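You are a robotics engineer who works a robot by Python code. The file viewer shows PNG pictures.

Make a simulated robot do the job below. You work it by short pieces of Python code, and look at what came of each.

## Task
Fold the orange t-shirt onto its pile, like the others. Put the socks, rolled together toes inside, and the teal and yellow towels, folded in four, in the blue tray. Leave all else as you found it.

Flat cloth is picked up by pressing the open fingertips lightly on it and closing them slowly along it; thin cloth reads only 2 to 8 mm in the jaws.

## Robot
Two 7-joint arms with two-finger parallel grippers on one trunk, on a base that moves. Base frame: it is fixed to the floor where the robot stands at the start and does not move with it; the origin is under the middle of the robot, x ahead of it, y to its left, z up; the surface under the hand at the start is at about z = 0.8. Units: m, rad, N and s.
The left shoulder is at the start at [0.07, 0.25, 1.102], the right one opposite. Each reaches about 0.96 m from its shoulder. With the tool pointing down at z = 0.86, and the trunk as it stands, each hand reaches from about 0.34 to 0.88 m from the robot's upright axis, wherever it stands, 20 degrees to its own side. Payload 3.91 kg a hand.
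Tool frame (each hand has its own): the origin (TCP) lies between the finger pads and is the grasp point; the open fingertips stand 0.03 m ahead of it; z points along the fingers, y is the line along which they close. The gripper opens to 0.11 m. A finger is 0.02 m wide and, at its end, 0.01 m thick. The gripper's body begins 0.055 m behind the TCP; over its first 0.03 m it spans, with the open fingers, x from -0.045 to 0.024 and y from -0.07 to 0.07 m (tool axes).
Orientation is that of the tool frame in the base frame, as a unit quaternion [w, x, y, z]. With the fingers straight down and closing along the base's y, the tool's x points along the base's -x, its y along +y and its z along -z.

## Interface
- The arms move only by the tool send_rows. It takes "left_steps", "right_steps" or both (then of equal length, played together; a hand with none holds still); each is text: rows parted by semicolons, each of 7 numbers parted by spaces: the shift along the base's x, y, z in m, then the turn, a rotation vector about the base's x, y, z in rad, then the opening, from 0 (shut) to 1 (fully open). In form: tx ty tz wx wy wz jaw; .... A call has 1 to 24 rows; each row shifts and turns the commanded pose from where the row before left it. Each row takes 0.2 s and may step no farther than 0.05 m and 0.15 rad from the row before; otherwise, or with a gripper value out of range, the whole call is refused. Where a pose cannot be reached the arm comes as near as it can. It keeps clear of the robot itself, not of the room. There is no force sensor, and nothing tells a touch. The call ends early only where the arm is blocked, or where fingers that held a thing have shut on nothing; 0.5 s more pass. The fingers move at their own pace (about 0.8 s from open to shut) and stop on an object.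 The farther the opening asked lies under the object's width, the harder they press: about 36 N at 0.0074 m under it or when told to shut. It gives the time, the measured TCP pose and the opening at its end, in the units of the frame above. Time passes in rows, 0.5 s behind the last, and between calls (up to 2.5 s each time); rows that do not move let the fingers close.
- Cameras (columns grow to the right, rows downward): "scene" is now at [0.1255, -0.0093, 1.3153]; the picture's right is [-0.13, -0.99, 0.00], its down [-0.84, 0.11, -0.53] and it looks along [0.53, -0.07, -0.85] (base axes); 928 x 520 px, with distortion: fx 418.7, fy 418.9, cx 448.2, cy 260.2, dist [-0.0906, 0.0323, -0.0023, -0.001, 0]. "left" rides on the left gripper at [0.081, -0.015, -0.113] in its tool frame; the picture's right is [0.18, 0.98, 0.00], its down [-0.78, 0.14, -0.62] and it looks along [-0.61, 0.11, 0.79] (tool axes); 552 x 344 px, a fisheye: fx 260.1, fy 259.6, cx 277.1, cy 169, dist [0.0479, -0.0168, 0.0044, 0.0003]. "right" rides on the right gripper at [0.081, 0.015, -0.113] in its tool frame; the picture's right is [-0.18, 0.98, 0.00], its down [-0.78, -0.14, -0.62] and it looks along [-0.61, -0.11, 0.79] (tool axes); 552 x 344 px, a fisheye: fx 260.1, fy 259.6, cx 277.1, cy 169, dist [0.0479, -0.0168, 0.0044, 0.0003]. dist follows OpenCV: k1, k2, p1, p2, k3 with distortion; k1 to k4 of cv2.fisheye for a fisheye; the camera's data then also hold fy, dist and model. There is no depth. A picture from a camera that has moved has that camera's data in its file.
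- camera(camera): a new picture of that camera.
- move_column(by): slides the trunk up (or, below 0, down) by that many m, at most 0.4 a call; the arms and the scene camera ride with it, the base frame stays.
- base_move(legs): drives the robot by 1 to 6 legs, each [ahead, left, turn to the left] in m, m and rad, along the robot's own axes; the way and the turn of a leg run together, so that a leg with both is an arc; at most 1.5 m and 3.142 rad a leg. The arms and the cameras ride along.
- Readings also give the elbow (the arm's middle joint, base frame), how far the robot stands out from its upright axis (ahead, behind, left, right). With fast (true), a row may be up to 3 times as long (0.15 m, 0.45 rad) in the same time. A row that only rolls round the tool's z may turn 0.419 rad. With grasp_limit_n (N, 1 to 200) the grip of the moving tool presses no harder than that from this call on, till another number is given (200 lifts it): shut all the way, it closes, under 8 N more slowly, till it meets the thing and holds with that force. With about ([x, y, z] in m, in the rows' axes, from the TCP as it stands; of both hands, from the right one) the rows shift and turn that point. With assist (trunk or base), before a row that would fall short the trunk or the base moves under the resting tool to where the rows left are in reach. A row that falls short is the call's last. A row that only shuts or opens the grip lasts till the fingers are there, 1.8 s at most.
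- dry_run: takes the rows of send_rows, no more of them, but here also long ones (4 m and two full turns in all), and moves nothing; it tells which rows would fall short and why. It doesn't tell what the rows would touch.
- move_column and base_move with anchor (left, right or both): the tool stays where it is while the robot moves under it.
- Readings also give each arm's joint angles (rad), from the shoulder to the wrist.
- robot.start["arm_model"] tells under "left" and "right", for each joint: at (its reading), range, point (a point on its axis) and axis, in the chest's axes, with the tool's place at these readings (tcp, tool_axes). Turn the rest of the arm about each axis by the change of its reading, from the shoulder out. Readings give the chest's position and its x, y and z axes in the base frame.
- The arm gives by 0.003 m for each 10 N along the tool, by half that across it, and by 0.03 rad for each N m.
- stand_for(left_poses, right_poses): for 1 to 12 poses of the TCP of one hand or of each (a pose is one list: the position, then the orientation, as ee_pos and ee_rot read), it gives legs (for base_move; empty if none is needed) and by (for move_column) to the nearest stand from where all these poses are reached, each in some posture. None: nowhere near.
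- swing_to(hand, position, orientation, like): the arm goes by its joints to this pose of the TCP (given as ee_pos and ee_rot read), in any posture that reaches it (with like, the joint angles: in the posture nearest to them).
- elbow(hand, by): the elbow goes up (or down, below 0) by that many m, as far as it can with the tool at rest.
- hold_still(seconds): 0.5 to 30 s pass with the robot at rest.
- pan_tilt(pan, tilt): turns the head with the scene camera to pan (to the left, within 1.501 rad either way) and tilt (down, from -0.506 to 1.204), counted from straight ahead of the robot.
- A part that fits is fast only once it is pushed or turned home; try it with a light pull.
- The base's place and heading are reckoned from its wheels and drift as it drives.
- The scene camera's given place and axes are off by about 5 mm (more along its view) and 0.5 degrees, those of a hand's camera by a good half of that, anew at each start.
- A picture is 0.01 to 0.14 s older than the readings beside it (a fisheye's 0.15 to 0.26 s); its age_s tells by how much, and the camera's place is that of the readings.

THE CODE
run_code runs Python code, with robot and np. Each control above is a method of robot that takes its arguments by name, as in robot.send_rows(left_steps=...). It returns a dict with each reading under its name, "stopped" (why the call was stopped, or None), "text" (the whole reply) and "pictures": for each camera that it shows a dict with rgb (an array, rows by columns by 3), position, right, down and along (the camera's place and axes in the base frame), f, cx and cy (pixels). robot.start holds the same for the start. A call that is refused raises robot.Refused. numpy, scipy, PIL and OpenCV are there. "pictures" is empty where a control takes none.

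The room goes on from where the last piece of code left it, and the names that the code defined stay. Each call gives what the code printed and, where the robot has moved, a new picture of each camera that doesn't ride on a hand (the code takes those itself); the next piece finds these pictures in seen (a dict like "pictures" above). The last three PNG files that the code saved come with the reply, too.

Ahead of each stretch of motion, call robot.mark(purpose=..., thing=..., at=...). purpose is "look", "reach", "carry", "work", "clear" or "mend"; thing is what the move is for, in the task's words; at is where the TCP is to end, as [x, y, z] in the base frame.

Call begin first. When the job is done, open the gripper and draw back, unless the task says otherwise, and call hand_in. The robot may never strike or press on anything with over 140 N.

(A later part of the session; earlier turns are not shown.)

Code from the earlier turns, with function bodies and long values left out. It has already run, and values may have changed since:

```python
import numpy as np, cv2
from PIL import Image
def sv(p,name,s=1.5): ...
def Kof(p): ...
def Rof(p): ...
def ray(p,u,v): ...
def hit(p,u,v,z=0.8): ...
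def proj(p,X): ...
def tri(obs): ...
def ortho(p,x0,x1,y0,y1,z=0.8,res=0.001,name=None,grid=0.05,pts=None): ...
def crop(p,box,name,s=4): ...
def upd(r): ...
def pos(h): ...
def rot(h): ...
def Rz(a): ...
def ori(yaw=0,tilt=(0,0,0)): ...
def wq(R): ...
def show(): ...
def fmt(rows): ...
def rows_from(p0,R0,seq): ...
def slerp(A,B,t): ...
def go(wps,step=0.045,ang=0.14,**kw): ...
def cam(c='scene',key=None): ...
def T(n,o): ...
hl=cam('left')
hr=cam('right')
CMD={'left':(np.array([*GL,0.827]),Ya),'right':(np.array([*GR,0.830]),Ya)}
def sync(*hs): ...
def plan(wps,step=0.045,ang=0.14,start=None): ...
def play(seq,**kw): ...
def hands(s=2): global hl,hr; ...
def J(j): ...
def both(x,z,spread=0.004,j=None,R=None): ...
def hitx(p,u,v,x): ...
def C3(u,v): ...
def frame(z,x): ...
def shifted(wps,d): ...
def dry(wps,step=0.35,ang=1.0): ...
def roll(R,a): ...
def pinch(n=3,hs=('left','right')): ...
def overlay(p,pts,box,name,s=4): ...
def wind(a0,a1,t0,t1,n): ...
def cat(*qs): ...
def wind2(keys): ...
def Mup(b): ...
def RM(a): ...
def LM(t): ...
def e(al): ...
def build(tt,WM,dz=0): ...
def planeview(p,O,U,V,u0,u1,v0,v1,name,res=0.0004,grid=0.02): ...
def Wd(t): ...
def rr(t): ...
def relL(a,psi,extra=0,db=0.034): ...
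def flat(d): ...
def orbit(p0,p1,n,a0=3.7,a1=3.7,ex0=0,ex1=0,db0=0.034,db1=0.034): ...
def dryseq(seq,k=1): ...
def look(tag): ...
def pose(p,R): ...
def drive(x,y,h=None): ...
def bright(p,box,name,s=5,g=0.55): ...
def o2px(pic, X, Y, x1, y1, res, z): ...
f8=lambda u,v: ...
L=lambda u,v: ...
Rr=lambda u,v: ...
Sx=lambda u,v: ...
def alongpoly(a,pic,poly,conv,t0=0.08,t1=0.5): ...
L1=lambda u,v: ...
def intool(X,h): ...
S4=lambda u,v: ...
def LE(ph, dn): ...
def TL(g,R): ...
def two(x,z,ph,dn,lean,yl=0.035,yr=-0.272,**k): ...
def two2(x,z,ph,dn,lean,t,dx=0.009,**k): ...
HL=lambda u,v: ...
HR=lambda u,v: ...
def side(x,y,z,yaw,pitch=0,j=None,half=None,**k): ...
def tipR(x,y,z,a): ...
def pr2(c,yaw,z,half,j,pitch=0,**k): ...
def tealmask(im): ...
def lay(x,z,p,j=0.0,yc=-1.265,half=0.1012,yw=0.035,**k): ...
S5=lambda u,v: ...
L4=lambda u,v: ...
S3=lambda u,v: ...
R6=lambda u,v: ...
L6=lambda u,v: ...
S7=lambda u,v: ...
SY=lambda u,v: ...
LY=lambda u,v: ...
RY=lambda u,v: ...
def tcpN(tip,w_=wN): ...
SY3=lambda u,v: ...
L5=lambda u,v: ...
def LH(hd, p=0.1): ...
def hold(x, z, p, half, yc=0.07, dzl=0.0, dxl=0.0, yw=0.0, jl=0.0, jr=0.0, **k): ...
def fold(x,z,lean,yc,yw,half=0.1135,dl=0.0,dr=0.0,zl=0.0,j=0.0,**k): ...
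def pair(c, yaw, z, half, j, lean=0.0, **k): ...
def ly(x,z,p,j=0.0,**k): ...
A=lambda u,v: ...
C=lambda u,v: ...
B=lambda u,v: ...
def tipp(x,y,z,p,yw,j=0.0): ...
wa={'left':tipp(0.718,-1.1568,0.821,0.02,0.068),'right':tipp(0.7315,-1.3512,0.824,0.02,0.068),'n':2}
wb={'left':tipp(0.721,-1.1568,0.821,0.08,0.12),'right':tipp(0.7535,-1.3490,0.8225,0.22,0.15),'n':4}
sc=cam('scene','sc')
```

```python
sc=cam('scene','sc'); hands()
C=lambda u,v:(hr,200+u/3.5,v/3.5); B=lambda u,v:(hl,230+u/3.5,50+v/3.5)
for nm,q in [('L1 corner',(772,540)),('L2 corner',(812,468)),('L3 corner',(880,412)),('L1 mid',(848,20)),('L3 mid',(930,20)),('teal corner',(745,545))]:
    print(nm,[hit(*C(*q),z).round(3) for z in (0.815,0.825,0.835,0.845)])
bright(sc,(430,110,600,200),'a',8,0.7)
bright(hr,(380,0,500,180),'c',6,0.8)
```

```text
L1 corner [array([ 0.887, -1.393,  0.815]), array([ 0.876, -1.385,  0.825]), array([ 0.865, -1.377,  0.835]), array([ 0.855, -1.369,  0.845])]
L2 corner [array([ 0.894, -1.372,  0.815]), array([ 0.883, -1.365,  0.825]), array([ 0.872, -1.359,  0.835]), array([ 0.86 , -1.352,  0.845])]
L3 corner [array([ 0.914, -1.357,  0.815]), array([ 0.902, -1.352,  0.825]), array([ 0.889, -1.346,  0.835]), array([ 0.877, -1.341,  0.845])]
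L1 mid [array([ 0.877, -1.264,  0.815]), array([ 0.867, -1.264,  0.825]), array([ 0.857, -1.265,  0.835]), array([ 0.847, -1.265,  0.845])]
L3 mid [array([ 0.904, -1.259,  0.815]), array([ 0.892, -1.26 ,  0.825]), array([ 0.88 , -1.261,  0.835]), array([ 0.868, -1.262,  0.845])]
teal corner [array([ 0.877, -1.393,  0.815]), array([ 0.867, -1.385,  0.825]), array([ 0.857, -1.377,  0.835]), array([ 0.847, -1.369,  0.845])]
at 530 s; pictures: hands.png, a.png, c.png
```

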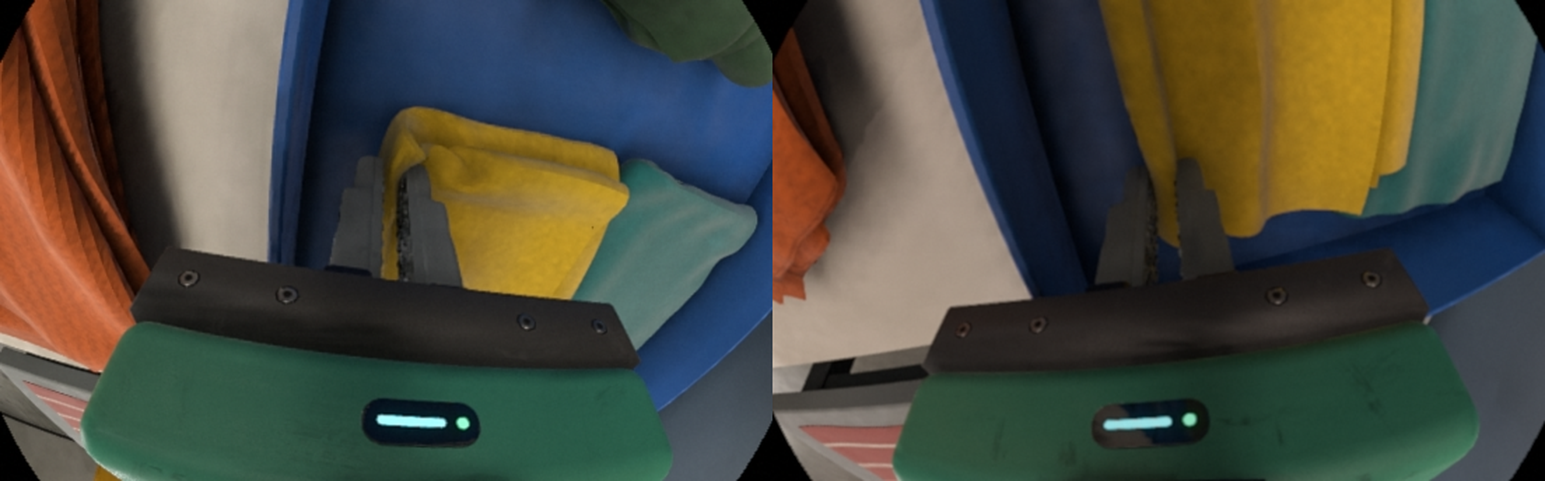

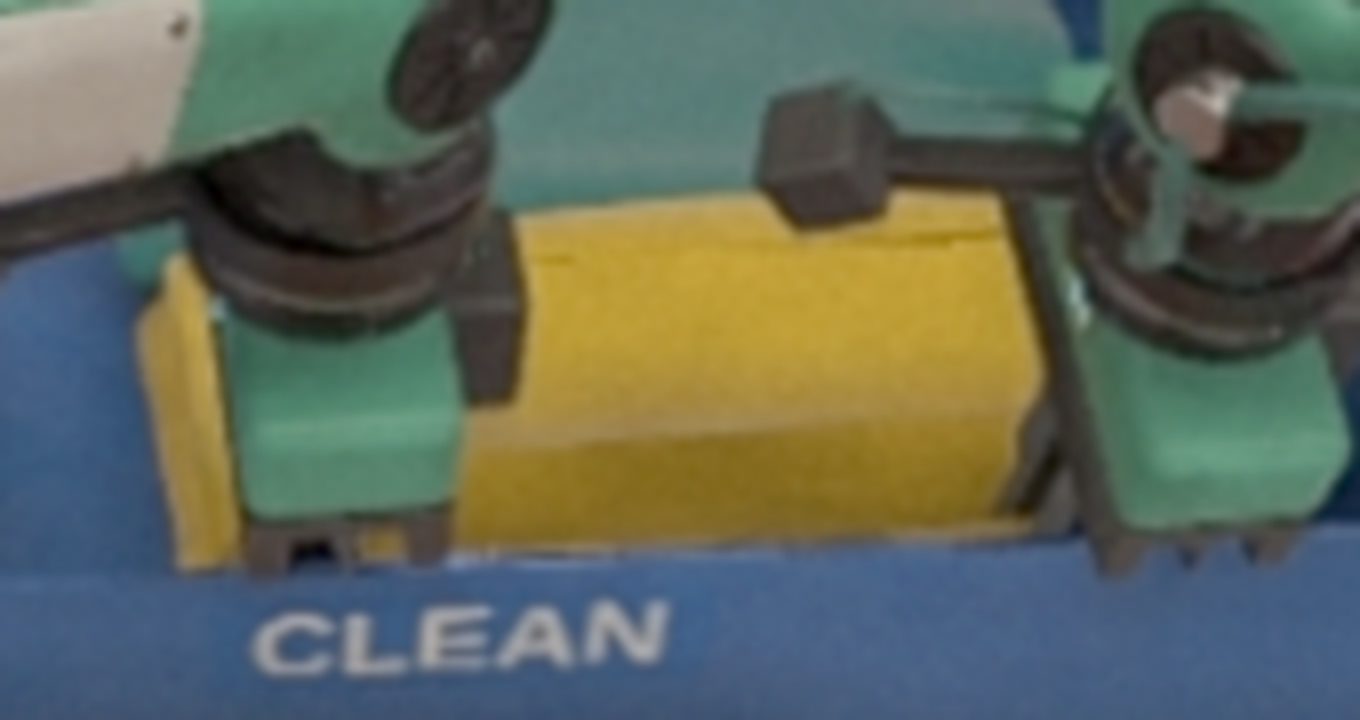

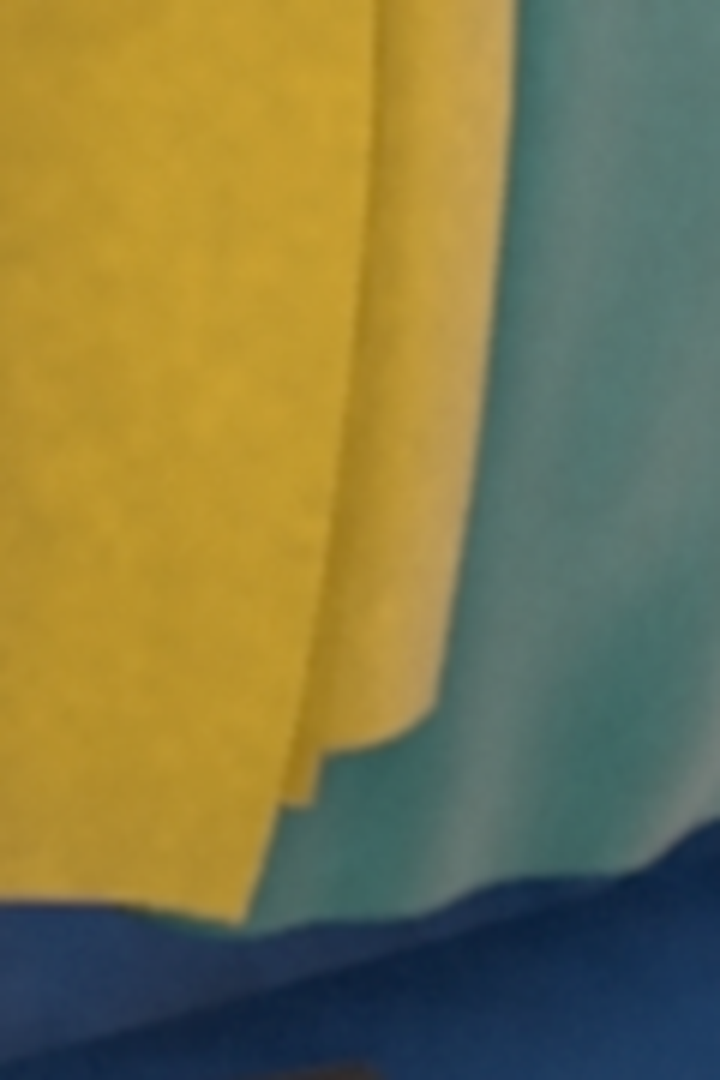

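```python
def both(dz,j,dx=0.0,**k):
    return dict({'left':tipp(0.718+dx,-1.1568,0.821+dz,0.06,0.068,j),'right':tipp(0.731+dx,-1.3512,0.8235+dz,0.04,0.068,j)},**k)
robot.mark(purpose='mend',thing='yellow towel',at=[float(v) for v in both(0,0)['right'][0]])
go([both(0,0.0,n=3)])
hands(); Image.open('hands.png').save('h0.png')
robot.mark(purpose='clear',thing='yellow towel',at=[float(v) for v in both(0.11,0.3,0.01)['right'][0]])
go([both(0.001,0.17,n=2),both(0.035,0.17,0.002,n=3),both(0.075,0.2,0.006,n=2),both(0.13,0.45,0.01,n=2)])
show(); sc=cam('scene','sc'); hands()
bright(sc,(340,50,640,230),'a',4,0.7)
```

```text
left rows 3 at [ 0.7165 -1.1598  0.8534] err [ 0.0003 -0.0029  0.0025] rot err 0.013 open 0.0077
right rows 3 at [ 0.7298 -1.3505  0.855 ] err [-0.      0.0008  0.0015] rot err 0.009 open 0.0094
left rows 9 at [ 0.7256 -1.1565  0.9813] err [-0.0006  0.0004  0.0004] rot err 0.004 open 0.0498
right rows 9 at [ 0.7388 -1.3507  0.9837] err [-0.001   0.0006  0.0002] rot err 0.004 open 0.0493
left [ 0.7256 -1.1565  0.9813] z [ 0.059  0.008 -0.998] y [0.996 0.069 0.06 ] open 0.0498 q [1.501, 0.059, -1.663, 1.023, 1.504, -1.421, -0.546] elb [0.4781, -0.8701, 1.2191]
right [ 0.7388 -1.3507  0.9837] z [ 0.037  0.004 -0.999] y [0.997 0.068 0.037] open 0.0493 q [1.665, 0.55, -1.932, 1.279, -1.426, 1.264, -0.922] elb [0.4419, -1.5691, 1.274]
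base [0.0085, -1.1313, 0.022] chest [0.0199, -1.1348, 1.2484] t 539.2 stopped None
at 539 s; pictures: scene, h0.png, hands.png, a.png
```

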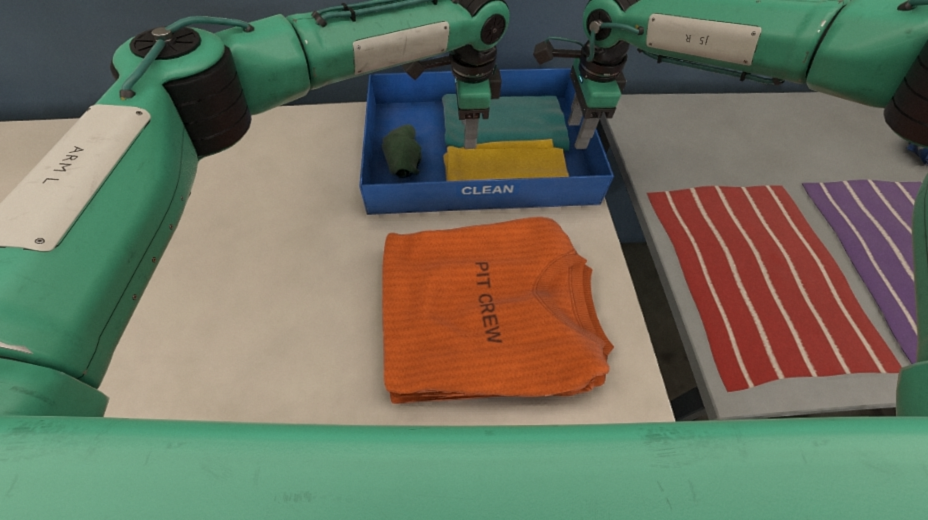

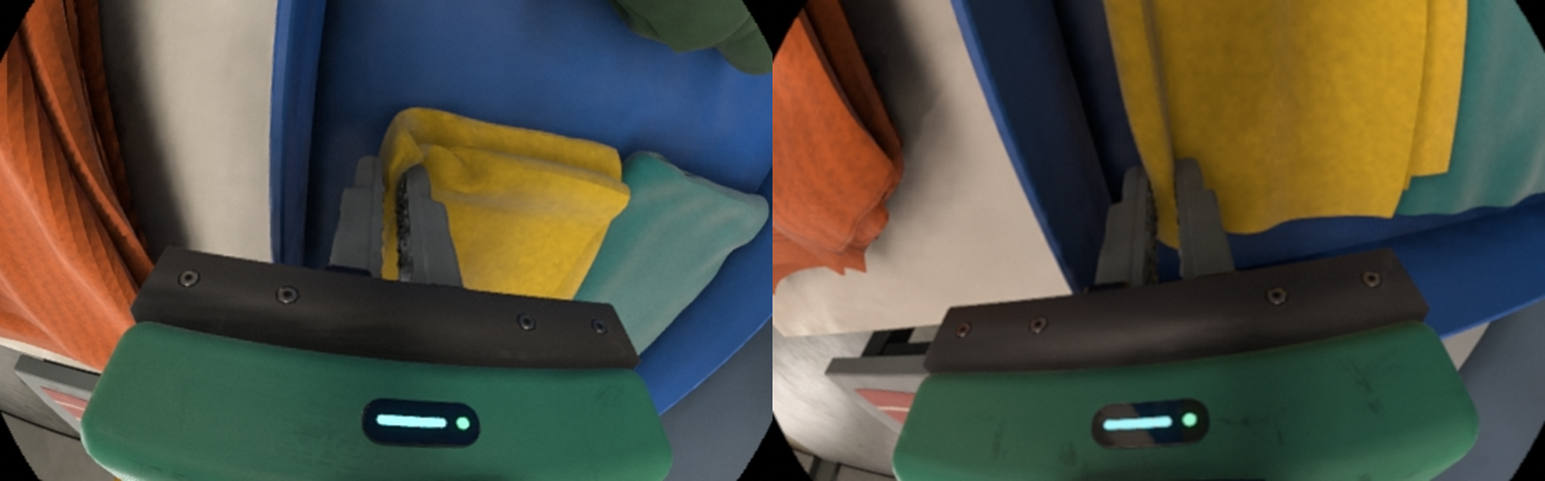

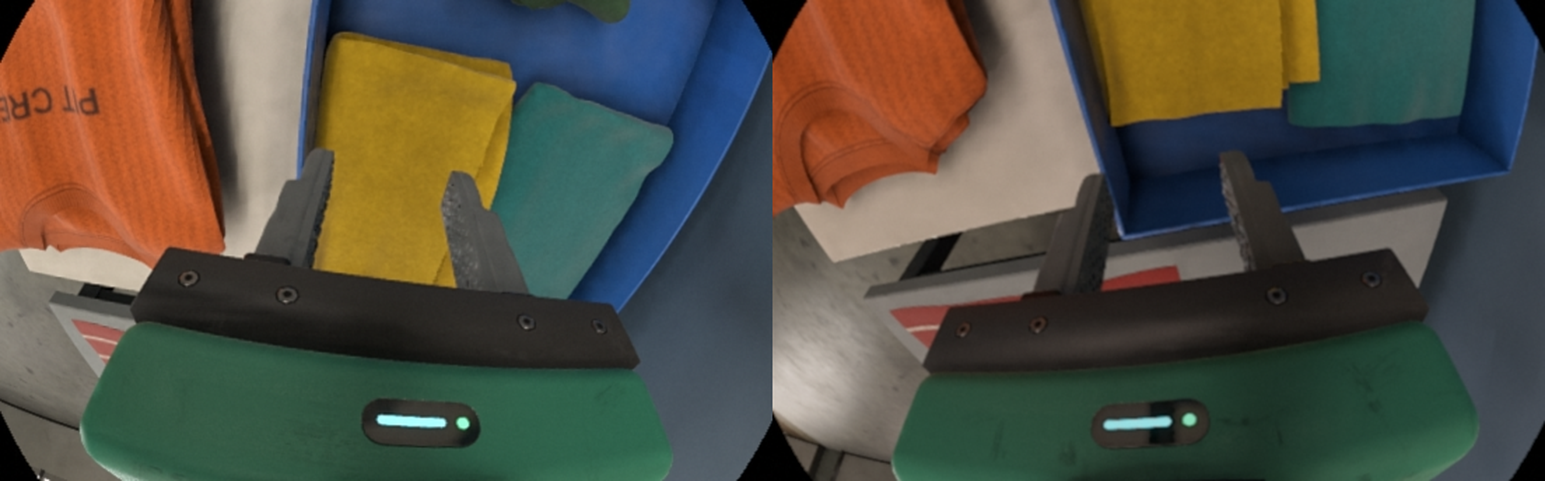

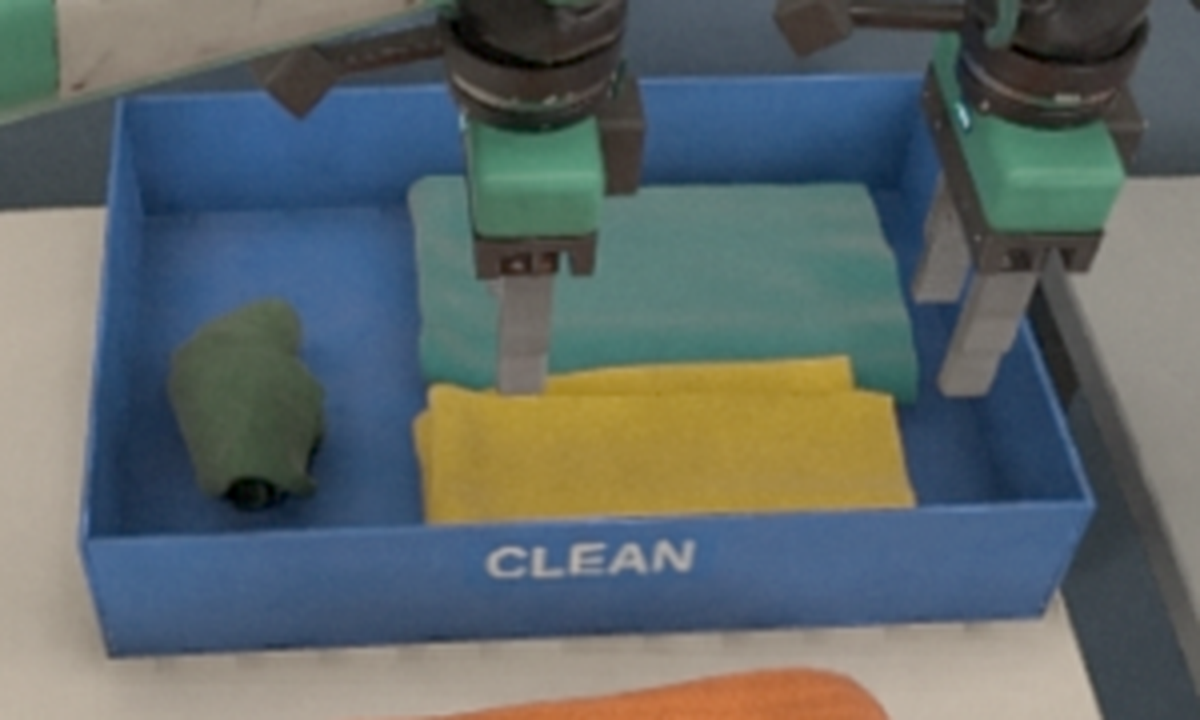

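```python
sc=cam('scene','sc'); hands()
ortho(hl,0.66,1.06,-1.45,-0.95,z=0.818,res=0.0005,name='o')
ortho(hr,0.66,1.06,-1.45,-1.15,z=0.822,res=0.0005,name='o2')
A=lambda u,v:(sc,340+u/4,50+v/4)
T('L1 corner',[A(893,397),HR(1281,106)]); T('L3 corner',[A(848,358),HR(1319,80)])
T('up loop',[A(436,386),HL(516,86)])
bright(hr,(220,0,440,110),'c',6,0.8)
```

```text
L1 corner [ 0.8392 -1.3675  0.8244] [0.0049 0.0049]
L3 corner [ 0.8705 -1.3464  0.8246] [0.0047 0.0047]
up loop [ 0.8211 -1.1176  0.8421] [0.0041 0.0041]
at 539 s; pictures: o.png, o2.png, c.png
```

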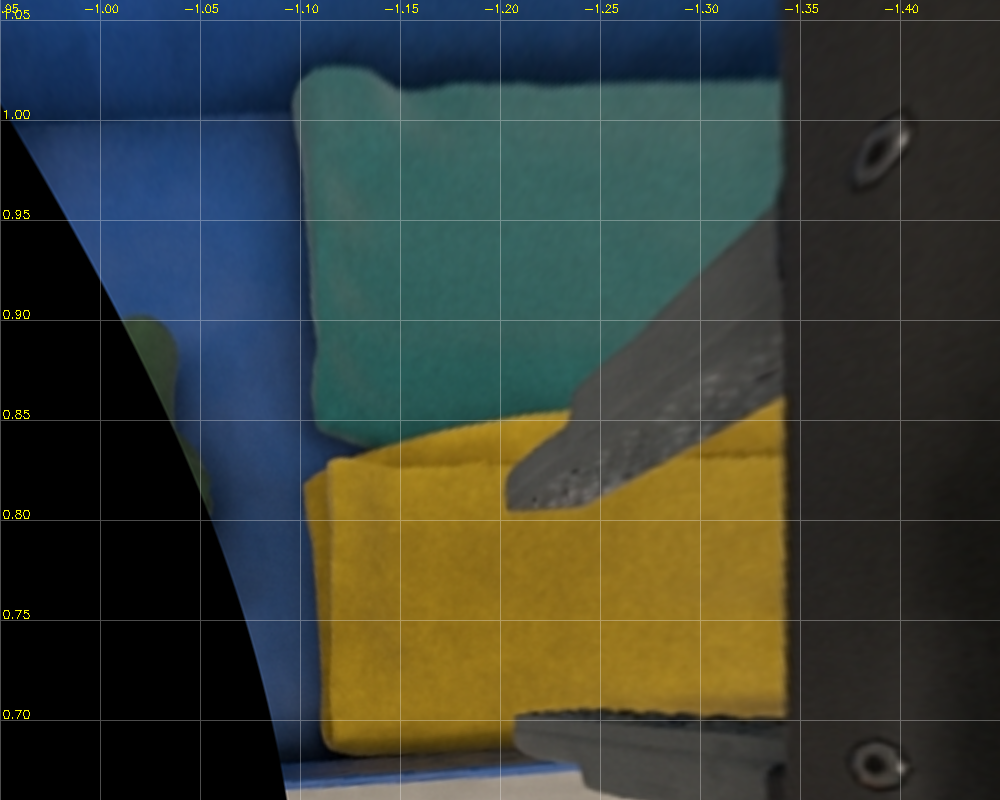

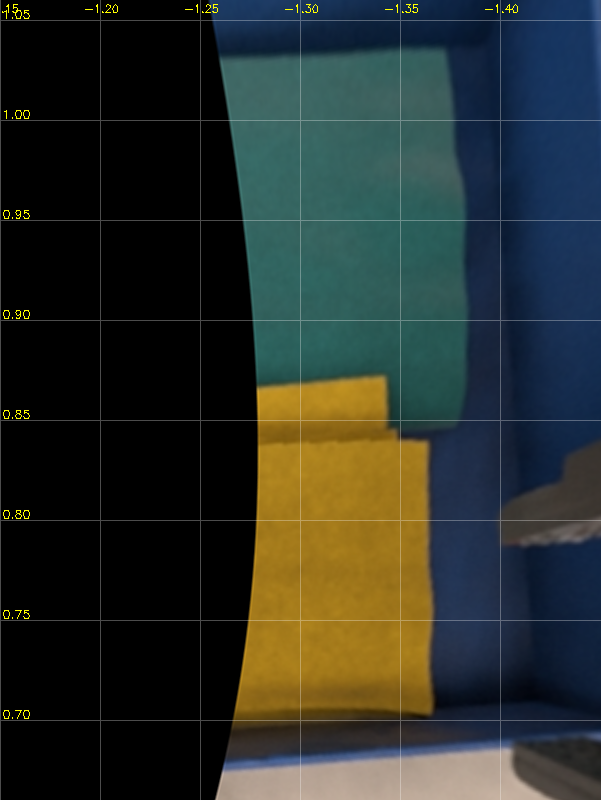

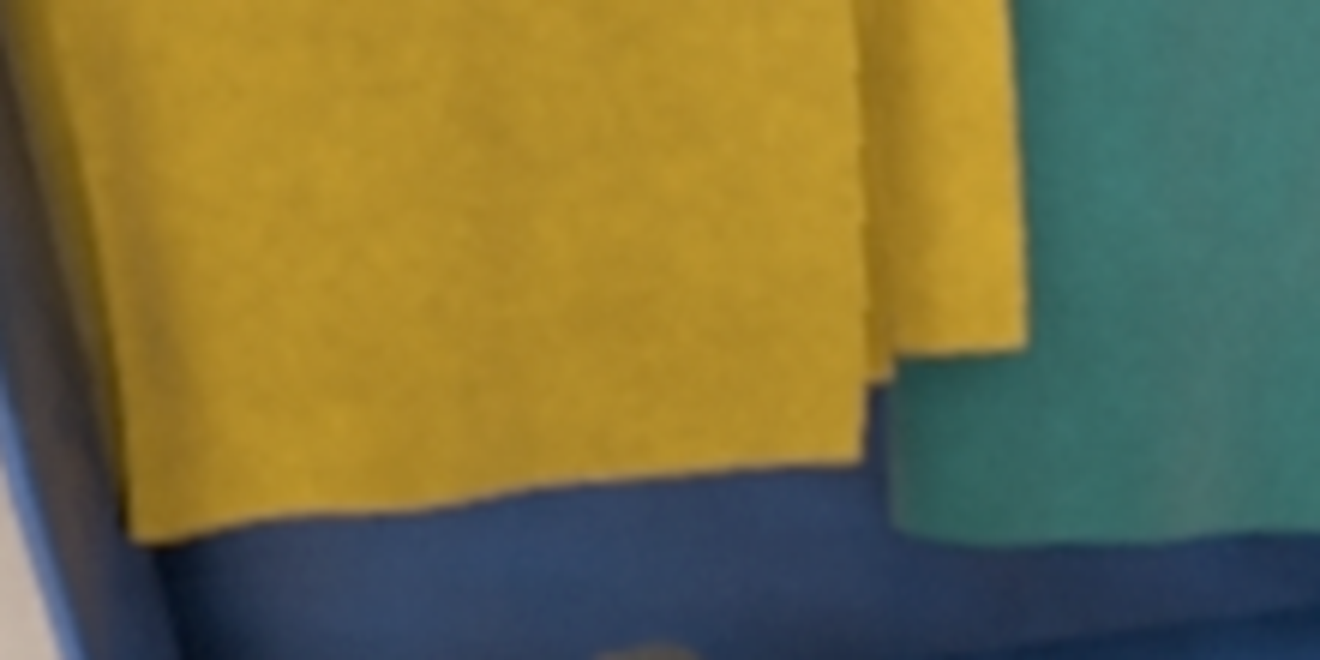

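```python
Rf=Rz(0.068)*ori(-np.pi/2,(0,-0.1,0))
w=[{'left':([0.66,-1.02,1.07],Rf,1.0),'right':([0.68,-1.39,1.07],Rf,1.0)},{'left':([0.54,-0.86,1.13],Rf,1.0),'right':([0.57,-1.44,1.15],Rf,1.0)}]
robot.mark(purpose='clear',thing='yellow towel',at=[0.54,-0.86,1.13])
go(w[:1],step=0.04); hands(); Image.open('hands.png').save('h0.png')
go(w[1:],step=0.04)
show(); sc=cam('scene','sc'); 
bright(sc,(340,50,640,230),'a',4,0.7)
bright(sc,(360,200,640,420),'b',4,0.8)
```

```text
left rows 5 at [ 0.6604 -1.0191  1.0703] err [0.0004 0.0009 0.0003] rot err 0.003 open 0.1098
right rows 5 at [ 0.6794 -1.3892  1.0691] err [-0.0006  0.0008 -0.0009] rot err 0.004 open 0.1101
left rows 6 at [ 0.5393 -0.8595  1.131 ] err [-0.0007  0.0005  0.001 ] rot err 0.003 open 0.1098
right rows 6 at [ 0.5691 -1.4387  1.1499] err [-0.0009  0.0013 -0.0001] rot err 0.003 open 0.1101
left [ 0.5393 -0.8595  1.131 ] z [ 0.101  0.009 -0.995] y [0.993 0.067 0.102] open 0.1098 q [1.745, 0.983, -1.58, 2.021, 1.625, -1.604, -0.483] elb [0.3071, -0.556, 1.2889]
right [ 0.5691 -1.4387  1.1499] z [ 0.103  0.008 -0.995] y [0.992 0.068 0.103] open 0.1101 q [2.035, 1.038, -1.899, 1.939, -1.405, 1.485, -0.754] elb [0.2939, -1.713, 1.34]
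base [0.0085, -1.1313, 0.024] chest [0.0182, -1.1342, 1.2478] t 543.3 stopped None
at 543 s; pictures: scene, h0.png, a.png, b.png
```

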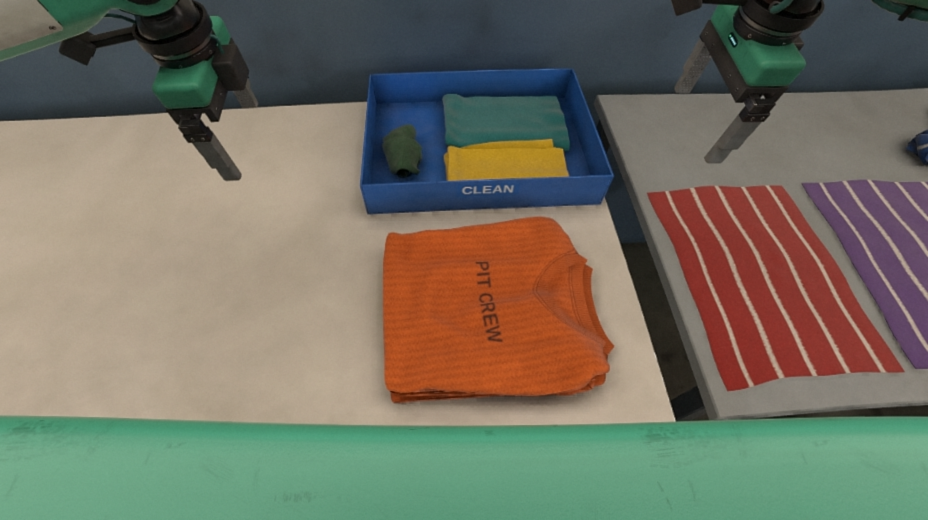

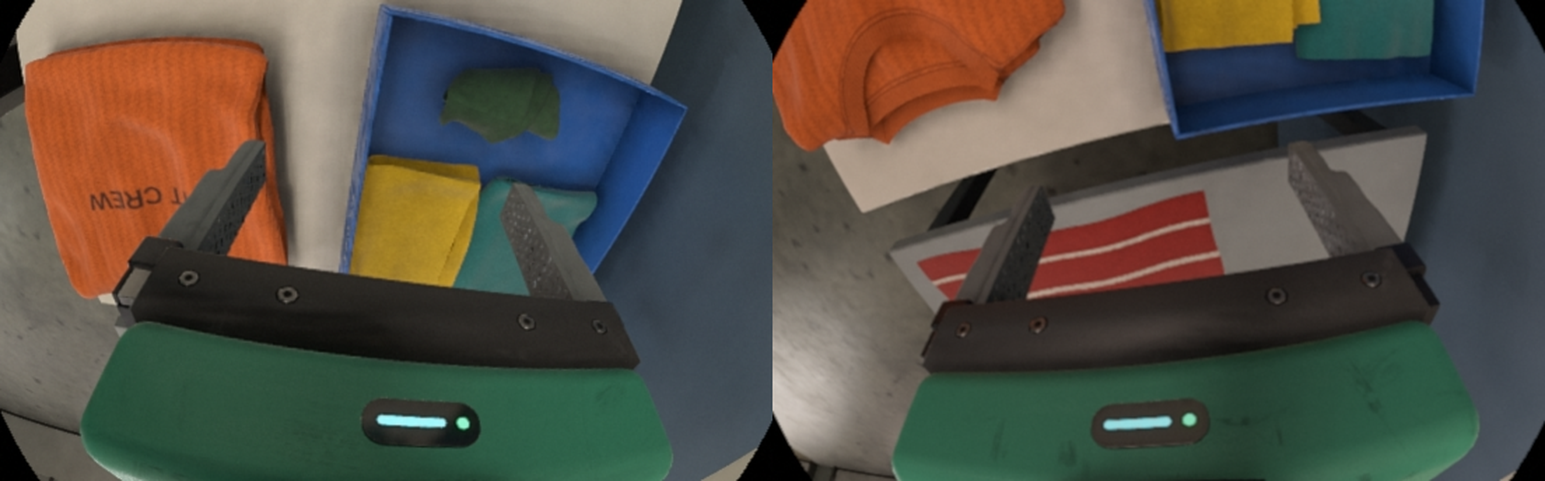

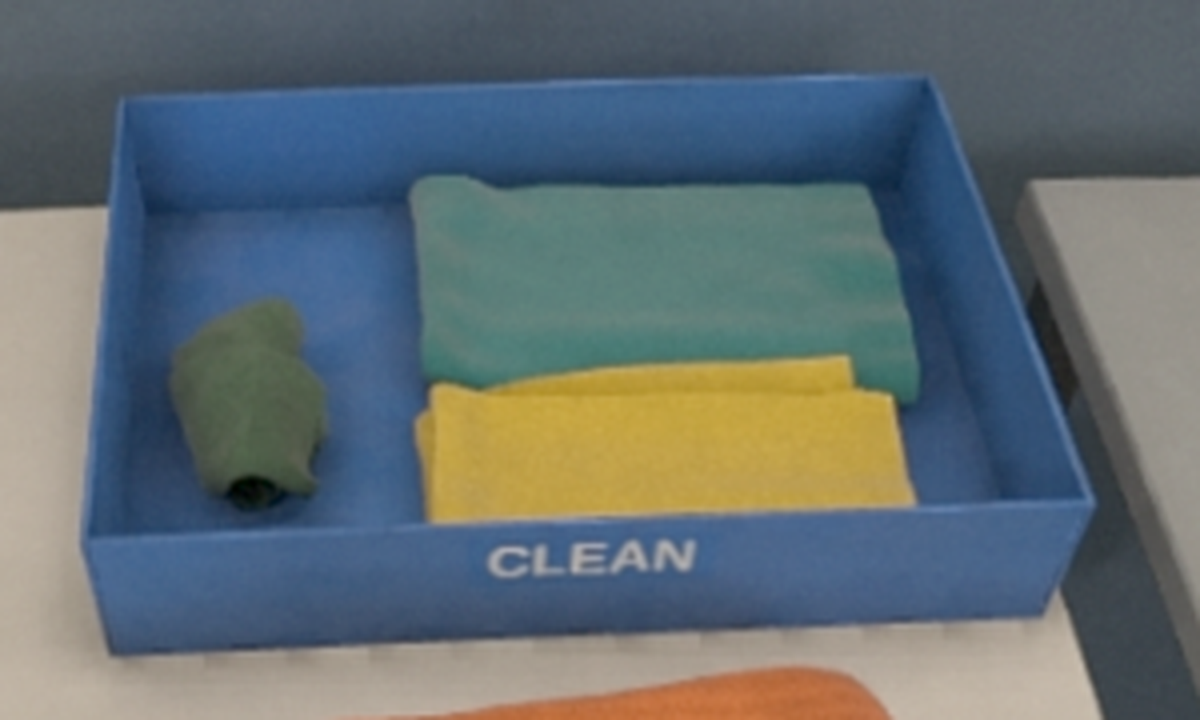

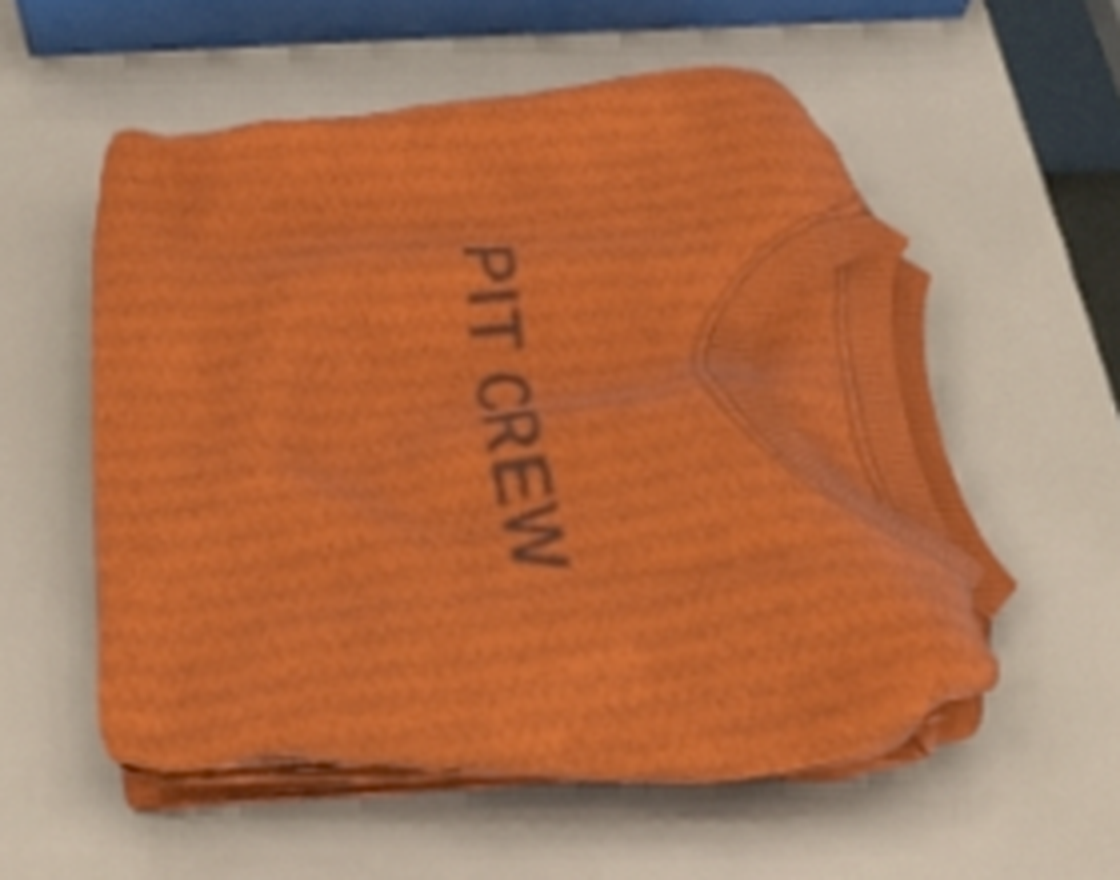

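Request:
hand_in()

```text
Handed in.
```

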